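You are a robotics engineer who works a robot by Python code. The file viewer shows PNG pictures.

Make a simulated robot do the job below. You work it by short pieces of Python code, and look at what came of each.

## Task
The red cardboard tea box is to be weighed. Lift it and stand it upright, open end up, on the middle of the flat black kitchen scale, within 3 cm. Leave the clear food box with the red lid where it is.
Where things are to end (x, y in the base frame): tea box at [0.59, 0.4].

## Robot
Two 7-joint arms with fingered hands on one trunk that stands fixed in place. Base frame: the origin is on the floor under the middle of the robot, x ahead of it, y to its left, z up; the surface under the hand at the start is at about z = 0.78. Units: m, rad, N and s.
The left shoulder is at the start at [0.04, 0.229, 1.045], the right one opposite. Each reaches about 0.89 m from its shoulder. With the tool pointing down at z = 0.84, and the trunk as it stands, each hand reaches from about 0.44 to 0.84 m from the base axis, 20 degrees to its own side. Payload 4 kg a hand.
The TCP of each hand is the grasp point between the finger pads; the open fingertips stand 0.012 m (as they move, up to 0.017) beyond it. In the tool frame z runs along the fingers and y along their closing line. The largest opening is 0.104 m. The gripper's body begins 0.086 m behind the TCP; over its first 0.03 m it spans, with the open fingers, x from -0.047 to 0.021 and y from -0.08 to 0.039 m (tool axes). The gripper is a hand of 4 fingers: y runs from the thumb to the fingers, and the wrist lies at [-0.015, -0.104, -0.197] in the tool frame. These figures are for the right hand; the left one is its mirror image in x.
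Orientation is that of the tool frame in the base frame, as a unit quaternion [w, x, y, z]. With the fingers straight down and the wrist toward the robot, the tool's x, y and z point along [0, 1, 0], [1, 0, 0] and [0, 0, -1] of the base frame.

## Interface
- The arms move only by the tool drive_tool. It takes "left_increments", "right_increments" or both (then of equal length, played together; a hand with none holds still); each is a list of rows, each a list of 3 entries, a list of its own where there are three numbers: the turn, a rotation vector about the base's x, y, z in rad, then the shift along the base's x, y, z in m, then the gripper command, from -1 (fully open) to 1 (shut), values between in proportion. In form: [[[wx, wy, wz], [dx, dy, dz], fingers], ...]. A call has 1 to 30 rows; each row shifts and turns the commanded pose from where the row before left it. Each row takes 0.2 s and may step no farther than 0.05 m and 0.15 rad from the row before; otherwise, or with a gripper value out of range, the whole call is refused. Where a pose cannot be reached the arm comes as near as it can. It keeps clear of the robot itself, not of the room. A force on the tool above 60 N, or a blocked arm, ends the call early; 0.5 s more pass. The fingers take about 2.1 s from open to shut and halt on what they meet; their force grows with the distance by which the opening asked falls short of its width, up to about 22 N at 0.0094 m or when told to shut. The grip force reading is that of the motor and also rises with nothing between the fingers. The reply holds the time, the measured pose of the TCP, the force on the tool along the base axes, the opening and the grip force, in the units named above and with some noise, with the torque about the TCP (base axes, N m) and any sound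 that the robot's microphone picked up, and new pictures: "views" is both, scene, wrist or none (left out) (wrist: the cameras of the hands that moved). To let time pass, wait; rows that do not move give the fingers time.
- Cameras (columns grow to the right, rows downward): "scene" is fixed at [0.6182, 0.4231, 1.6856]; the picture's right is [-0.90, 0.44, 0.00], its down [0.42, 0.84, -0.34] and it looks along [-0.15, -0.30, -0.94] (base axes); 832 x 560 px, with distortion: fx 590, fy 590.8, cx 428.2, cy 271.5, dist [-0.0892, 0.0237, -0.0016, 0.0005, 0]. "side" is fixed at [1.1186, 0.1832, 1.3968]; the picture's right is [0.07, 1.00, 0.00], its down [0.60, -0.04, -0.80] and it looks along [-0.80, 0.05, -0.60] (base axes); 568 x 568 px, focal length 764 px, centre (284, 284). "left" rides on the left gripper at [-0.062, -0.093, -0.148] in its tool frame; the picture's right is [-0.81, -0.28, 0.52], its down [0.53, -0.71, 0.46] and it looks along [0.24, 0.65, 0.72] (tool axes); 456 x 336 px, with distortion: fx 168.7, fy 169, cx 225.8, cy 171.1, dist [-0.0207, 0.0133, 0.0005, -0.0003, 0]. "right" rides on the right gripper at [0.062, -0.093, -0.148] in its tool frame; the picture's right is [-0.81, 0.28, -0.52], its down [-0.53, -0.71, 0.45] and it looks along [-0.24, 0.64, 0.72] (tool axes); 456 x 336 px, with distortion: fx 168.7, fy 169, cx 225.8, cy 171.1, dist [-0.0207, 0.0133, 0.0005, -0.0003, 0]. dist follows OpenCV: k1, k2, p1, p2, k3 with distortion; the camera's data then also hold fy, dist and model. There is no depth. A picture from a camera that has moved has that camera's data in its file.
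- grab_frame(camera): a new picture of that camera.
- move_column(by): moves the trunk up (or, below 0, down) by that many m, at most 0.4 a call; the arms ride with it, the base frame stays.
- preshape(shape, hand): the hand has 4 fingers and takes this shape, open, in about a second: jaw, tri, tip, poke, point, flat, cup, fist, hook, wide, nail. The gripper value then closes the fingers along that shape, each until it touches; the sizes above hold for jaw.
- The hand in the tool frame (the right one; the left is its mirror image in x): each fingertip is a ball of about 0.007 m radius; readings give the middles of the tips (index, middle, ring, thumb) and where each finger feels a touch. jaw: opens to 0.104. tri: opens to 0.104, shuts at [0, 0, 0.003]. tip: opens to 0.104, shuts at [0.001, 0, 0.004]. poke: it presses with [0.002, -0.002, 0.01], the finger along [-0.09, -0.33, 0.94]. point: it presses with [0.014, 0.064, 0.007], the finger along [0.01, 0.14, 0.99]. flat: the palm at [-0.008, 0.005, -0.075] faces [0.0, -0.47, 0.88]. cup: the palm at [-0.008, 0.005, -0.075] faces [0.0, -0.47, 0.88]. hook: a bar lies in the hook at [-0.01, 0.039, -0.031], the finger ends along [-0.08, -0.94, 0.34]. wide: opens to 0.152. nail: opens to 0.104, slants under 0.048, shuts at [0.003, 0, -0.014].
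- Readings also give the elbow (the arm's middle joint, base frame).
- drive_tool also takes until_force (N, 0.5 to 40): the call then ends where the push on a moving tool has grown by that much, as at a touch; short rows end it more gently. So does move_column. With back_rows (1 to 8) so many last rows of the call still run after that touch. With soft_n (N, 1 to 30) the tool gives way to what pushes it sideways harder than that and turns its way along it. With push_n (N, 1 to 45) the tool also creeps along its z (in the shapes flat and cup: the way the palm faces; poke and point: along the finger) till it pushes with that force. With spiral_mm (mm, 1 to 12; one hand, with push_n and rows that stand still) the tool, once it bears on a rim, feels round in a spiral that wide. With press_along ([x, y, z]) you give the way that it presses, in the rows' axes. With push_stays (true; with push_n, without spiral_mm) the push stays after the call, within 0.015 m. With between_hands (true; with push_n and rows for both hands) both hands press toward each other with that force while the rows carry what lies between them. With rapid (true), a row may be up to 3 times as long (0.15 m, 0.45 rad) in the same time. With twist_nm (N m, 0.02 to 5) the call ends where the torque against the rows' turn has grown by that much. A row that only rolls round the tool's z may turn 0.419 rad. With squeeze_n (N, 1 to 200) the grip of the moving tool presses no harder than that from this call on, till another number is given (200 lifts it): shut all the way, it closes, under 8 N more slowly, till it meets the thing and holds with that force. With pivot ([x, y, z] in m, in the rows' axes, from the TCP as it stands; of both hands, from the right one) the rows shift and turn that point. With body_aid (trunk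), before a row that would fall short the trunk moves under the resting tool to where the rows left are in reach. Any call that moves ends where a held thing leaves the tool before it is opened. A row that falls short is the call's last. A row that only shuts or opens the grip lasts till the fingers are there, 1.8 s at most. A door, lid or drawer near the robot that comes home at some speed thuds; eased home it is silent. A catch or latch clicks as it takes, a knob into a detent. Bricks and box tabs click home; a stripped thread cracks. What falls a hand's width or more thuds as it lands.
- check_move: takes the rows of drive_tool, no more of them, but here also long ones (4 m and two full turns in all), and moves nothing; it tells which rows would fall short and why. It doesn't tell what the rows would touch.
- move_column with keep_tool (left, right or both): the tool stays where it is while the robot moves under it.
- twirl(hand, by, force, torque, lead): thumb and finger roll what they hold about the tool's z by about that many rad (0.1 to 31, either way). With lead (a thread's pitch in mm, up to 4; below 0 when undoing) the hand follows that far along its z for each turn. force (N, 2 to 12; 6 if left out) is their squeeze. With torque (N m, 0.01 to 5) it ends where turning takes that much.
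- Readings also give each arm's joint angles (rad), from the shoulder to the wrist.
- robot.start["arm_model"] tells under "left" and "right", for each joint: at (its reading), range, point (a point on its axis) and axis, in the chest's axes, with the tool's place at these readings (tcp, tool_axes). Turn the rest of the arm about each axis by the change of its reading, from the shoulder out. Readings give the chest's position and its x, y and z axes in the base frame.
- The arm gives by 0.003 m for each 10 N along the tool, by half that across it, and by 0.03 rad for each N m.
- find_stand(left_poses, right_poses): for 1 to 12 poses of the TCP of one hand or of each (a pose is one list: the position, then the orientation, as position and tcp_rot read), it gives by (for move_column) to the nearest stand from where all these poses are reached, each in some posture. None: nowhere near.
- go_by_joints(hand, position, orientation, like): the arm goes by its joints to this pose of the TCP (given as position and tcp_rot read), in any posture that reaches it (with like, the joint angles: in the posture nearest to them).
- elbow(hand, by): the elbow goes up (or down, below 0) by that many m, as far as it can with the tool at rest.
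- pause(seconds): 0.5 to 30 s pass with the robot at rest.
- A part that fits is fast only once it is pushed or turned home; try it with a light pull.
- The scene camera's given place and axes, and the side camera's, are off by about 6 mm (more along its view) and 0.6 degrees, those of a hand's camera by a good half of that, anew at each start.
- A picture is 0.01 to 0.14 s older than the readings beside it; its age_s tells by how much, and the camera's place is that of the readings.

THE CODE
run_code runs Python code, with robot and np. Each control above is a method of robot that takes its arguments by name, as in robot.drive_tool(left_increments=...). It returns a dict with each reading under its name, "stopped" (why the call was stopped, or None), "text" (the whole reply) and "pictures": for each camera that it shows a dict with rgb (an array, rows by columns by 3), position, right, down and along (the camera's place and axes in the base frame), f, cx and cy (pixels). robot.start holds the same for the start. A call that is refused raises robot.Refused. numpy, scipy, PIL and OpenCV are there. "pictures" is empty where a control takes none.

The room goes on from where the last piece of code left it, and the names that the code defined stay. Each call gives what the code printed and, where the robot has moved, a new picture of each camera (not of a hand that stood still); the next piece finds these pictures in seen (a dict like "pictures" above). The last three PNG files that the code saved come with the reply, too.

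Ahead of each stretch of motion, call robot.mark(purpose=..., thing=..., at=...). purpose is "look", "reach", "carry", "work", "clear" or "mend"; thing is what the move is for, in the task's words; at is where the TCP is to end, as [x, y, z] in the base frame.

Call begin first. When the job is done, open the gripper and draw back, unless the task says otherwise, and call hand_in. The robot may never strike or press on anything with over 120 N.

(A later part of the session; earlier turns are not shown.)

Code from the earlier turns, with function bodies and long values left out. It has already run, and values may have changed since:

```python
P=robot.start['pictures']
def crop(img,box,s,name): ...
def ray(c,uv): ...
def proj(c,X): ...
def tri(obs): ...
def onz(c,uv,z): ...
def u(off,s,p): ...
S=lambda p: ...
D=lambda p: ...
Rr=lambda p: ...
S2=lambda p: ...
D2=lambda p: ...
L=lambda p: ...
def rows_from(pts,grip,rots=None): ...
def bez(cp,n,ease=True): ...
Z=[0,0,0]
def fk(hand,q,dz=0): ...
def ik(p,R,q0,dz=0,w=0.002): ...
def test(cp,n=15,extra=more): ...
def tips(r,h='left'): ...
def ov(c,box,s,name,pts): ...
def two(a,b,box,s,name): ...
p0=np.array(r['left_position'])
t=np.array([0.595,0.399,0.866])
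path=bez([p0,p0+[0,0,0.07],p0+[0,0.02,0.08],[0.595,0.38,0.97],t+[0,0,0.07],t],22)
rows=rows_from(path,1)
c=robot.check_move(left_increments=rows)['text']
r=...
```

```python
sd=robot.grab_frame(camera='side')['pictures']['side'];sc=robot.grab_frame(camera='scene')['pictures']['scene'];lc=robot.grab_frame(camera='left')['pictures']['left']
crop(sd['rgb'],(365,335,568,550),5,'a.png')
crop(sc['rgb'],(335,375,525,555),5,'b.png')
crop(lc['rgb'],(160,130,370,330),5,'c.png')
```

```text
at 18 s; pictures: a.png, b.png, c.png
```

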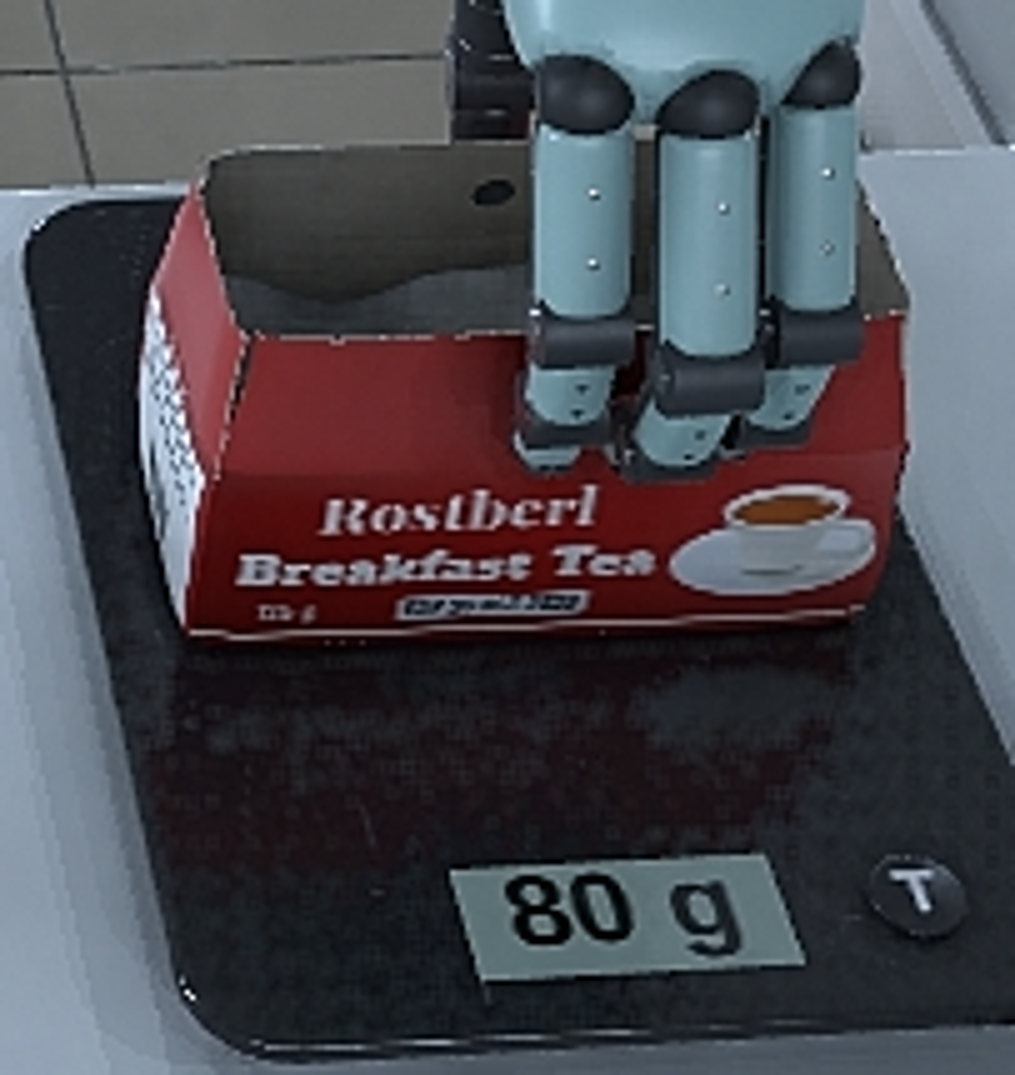

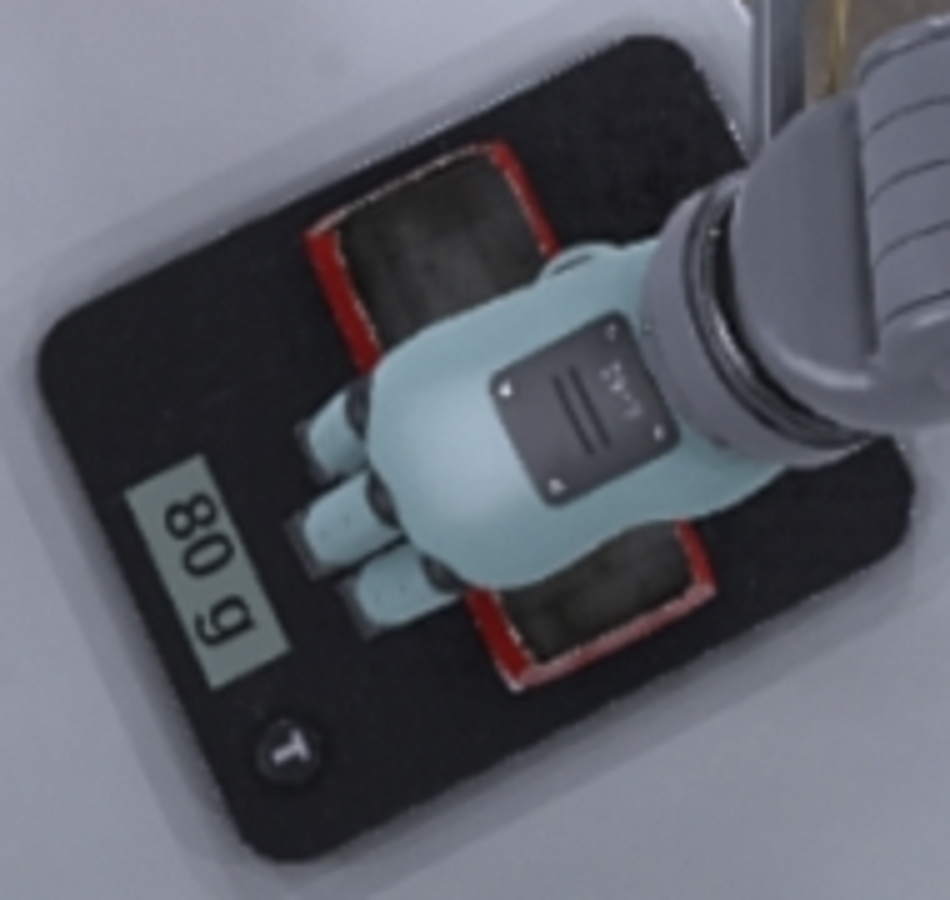

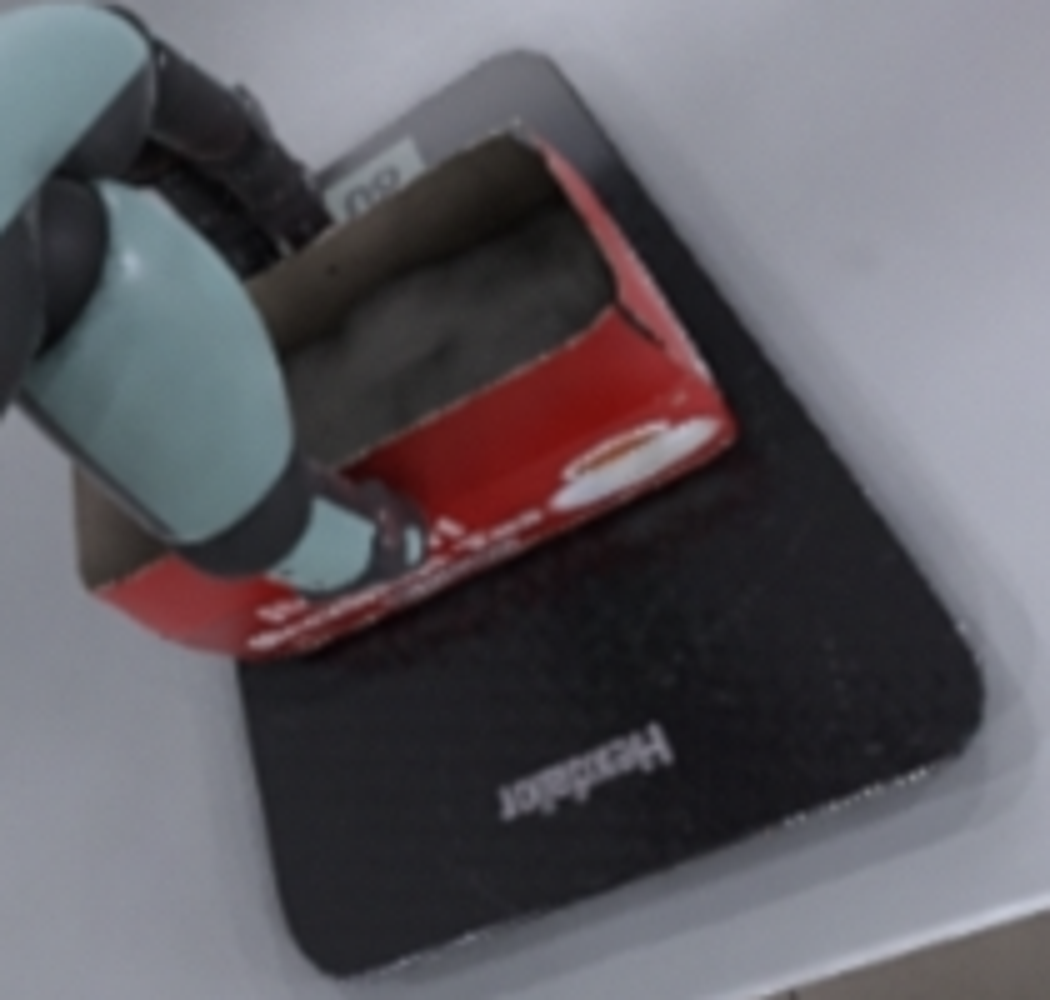

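```python
D3=lambda p:(sd,u((365,335),5,p));S3=lambda p:(sc,u((335,375),5,p));L3=lambda p:(lc,u((160,130),5,p))
out=[]
for n,o in {'rim -y+x':[S3((330,232)),D3((248,337)),L3((520,125))],'rim -y-x':[S3((487,148)),D3((205,165)),L3((617,300))],'rim +y+x':[S3((535,668)),D3((903,316))],'rim +y-x':[S3((695,583)),L3((92,592))],'T':[S3((291,748)),D3((913,890))],'logo':[L3((588,770)),D2((452,145)),S2((768,318))]}.items():
    X,e=tri(o);out.append(X);print(n,X,e)
print(np.mean(out[:4],0))
for p in [(187,634),(862,609)]: print([onz(*D3(p),z) for z in (0.797,0.803)])
```

```text
rim -y+x [0.6167 0.3374 0.8736] [0.0021, 0.0024, 0.0005]
rim -y-x [0.57   0.3379 0.8754] [0.0041, 0.0028, 0.0014]
rim +y+x [0.6184 0.4624 0.8731] [0.0032, 0.0032]
rim +y-x [0.5701 0.4592 0.8779] [0.0002, 0.0002]
T [0.6901 0.4553 0.7948] [0.0038, 0.0038]
logo [0.5162 0.3997 0.7963] [0.0002, 0.0033, 0.0031]
[0.5938 0.3992 0.875 ]
[array([0.6241, 0.3339, 0.797 ]), array([0.6291, 0.3324, 0.803 ])]
[array([0.6268, 0.4704, 0.797 ]), array([0.6317, 0.4675, 0.803 ])]
at 18 s; pictures: none, as the robot has not moved
```

```python
p0=np.array(r['left_position']);t=np.array([0.53,0.40,1.02])
path=bez([p0,p0+[0,0,0.08],p0+[0,0,0.13],t],9)
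rows=[[Z,Z,-0.65]]+rows_from(path,[-0.8,-0.95]+[-1]*7)
c=robot.check_move(left_increments=rows)['text'];print(c)
if c.startswith('every row'):
    robot.mark(purpose="clear",thing="red cardboard tea box",at=[float(a) for a in t])
    r=robot.drive_tool(left_increments=rows)
    print(r['text'])
```

```text
every row is in reach
left fingertips at the last pose, as now bent (base frame): [[0.564, 0.395, 1.015], [0.565, 0.412, 1.015], [0.566, 0.428, 1.019], [0.493, 0.402, 1.016]]
time: 21.3
left_position: [0.5293, 0.4021, 1.0211]
left_tcp_rot: [-0.001, 0.707, 0.707, -0.002]
left_ft_force: [0.0, 0.5, -1.0]
left_torque: [0.02, 0.03, 0.03]
left_gripper_width: 0.0991
left_grasp_force: 0.0
left_shape: jaw
left_fingertips: [[-0.0055, 0.0575, 0.0025], [0.0117, 0.0592, 0.0037], [0.0272, 0.0602, -0.0002], [-0.0001, -0.0589, 0.0015]]
left_joint angles: [1.653, 1.274, -1.134, 1.833, 1.388, -1.501, 0.532]
left_elbow: [0.1665, 0.5491, 1.0705]
right_position: [0.5874, -0.17, 1.0505]
right_tcp_rot: [0.0, 0.707, 0.707, -0.001]
right_ft_force: [-0.4, 0.0, -0.7]
right_torque: [0.01, -0.03, -0.01]
right_gripper_width: 0.1038
right_grasp_force: 0.3
right_shape: jaw
right_fingertips: [[0.0064, 0.0582, 0.0027], [-0.0113, 0.0591, 0.0041], [-0.0281, 0.0591, -0.0001], [-0.0001, -0.059, 0.0017]]
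right_joint angles: [1.81, 0.702, -1.279, 1.728, -1.883, 1.63, -2.173]
right_elbow: [0.3104, -0.4301, 1.1251]
left joints allow a turn about the tool's z of: [1.745, -2.443]
trunk travel left (down, up): [-0.254, 0.253]
chest position: [0.0134, 0.0002, 1.048]
chest axes: [[0.9999, 0.0, -0.0136], [0.0, 1.0, -0.0001], [0.0136, 0.0001, 0.9999]]
at 21 s; pictures: scene, left, side
```

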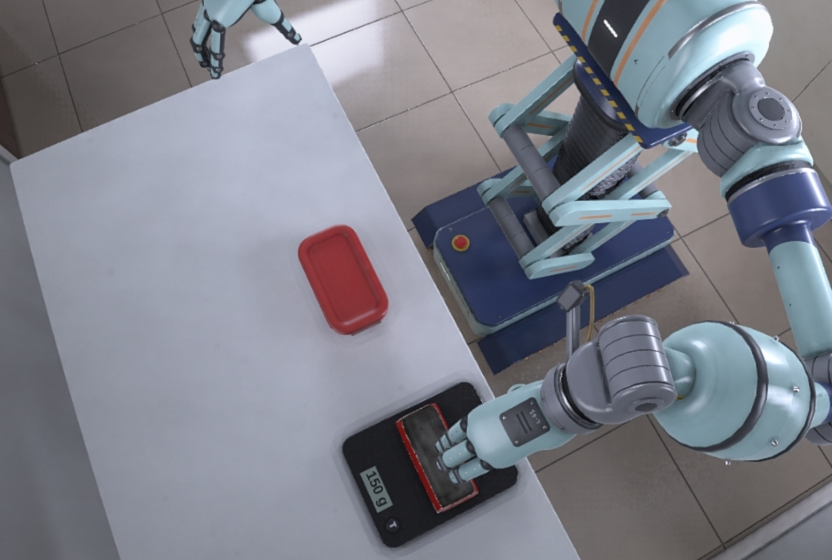

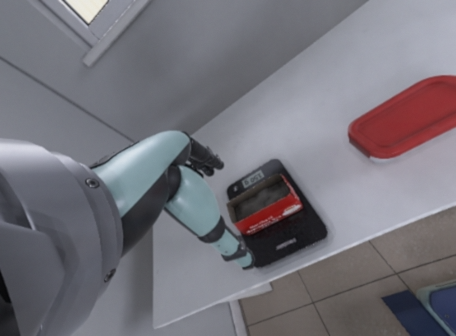

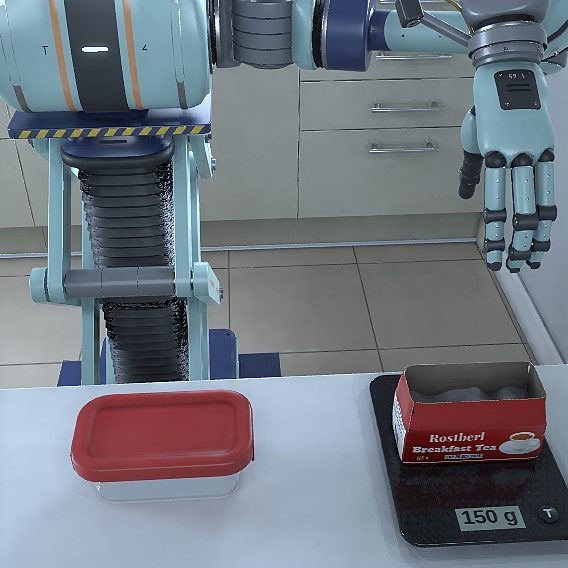

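```python
two(sc['rgb'],seen['scene']['rgb'],(335,375,525,555),4,'a.png')
two(P['side']['rgb'],seen['side']['rgb'],(60,330,265,510),4,'b.png')
ov(seen['side'],(365,335,568,550),5,'c.png',np.array(out[:4]))
```

```text
at 21 s; pictures: a.png, b.png, c.png
```

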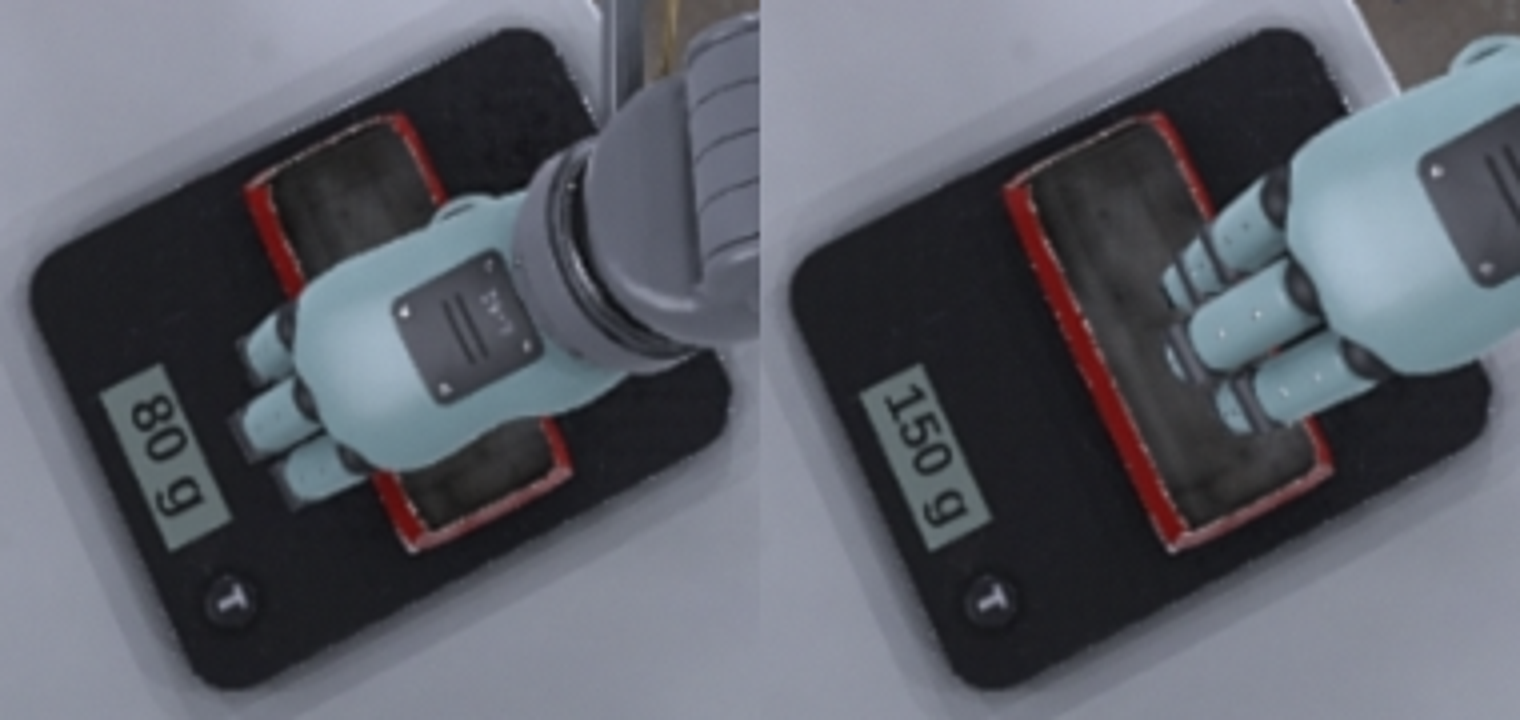

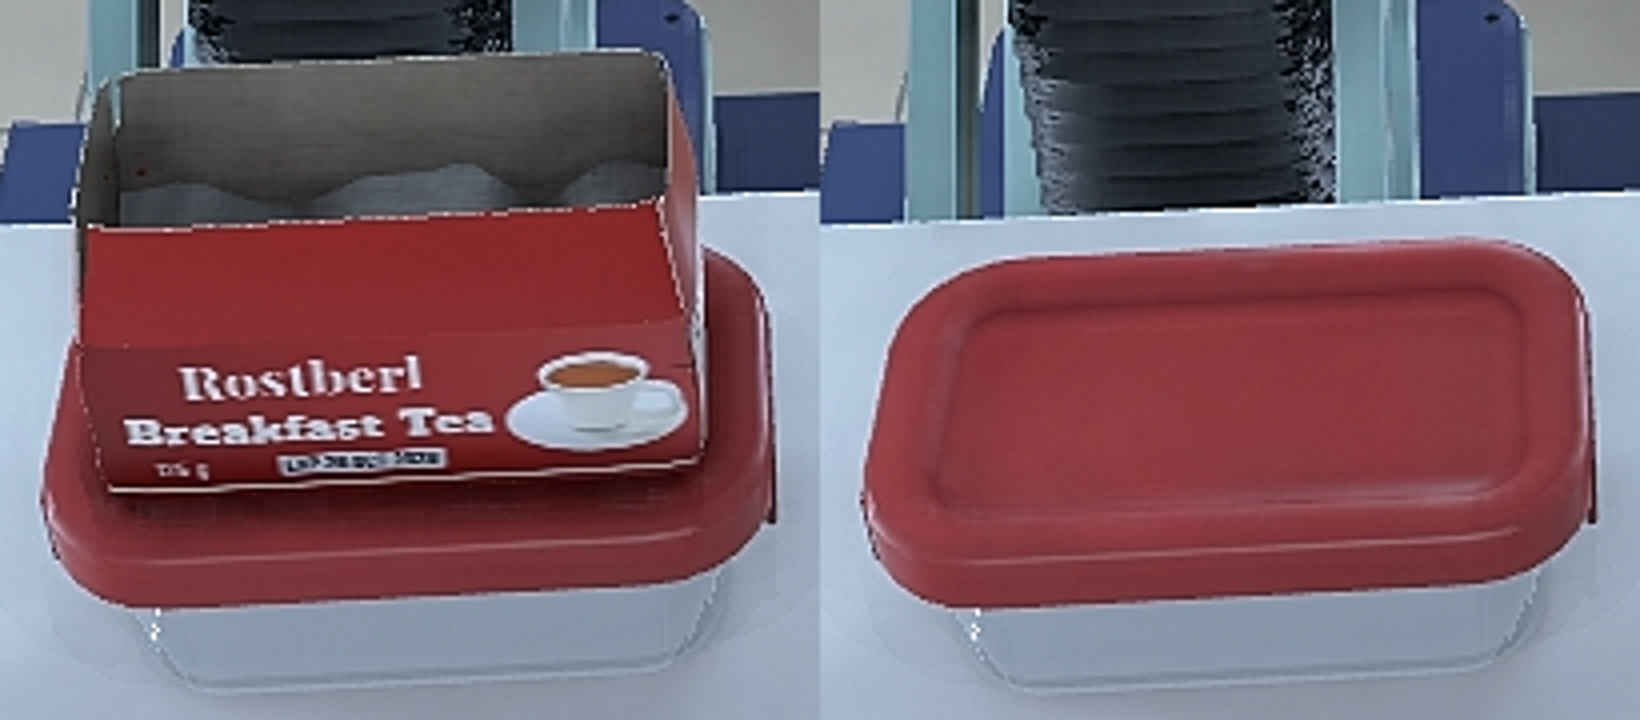

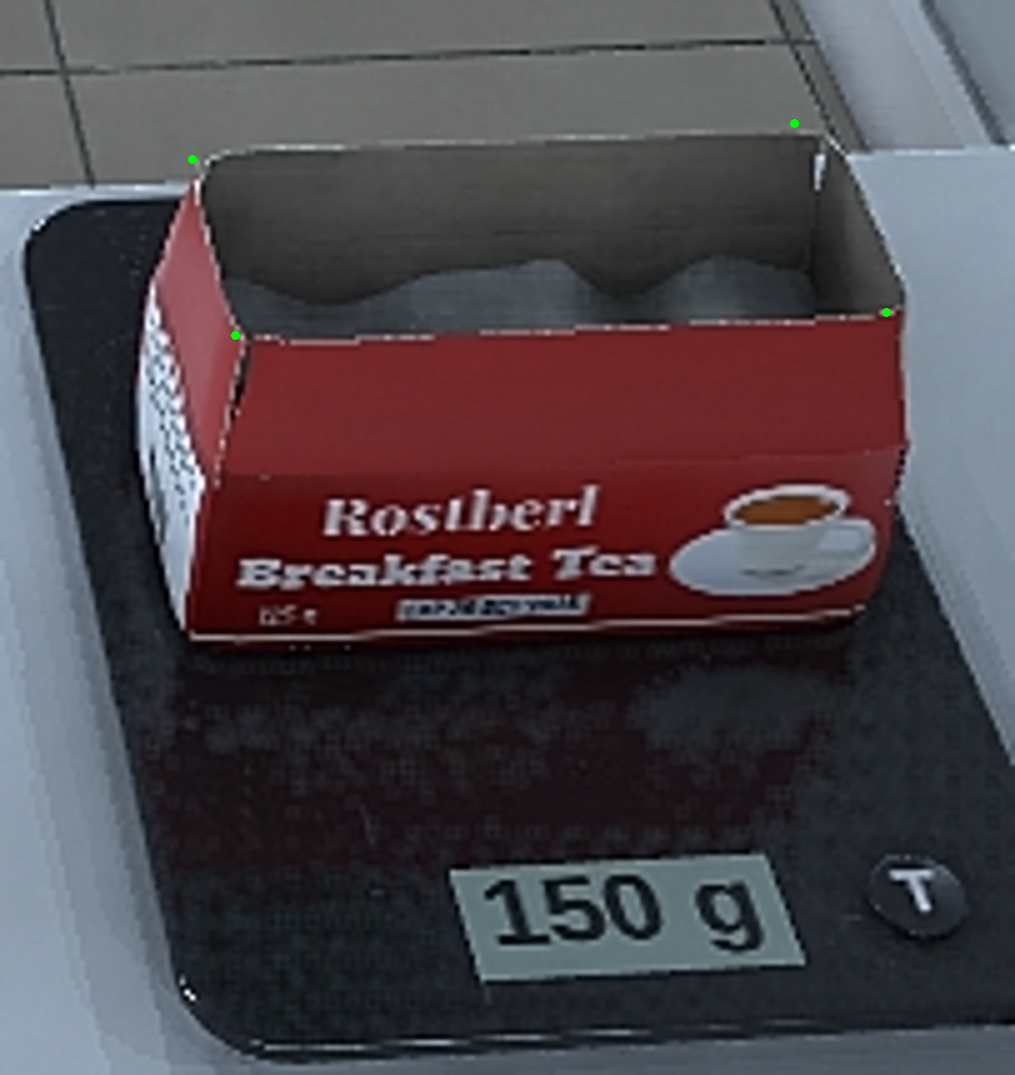

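Request:
hand_in()

```text
Handed in.
```

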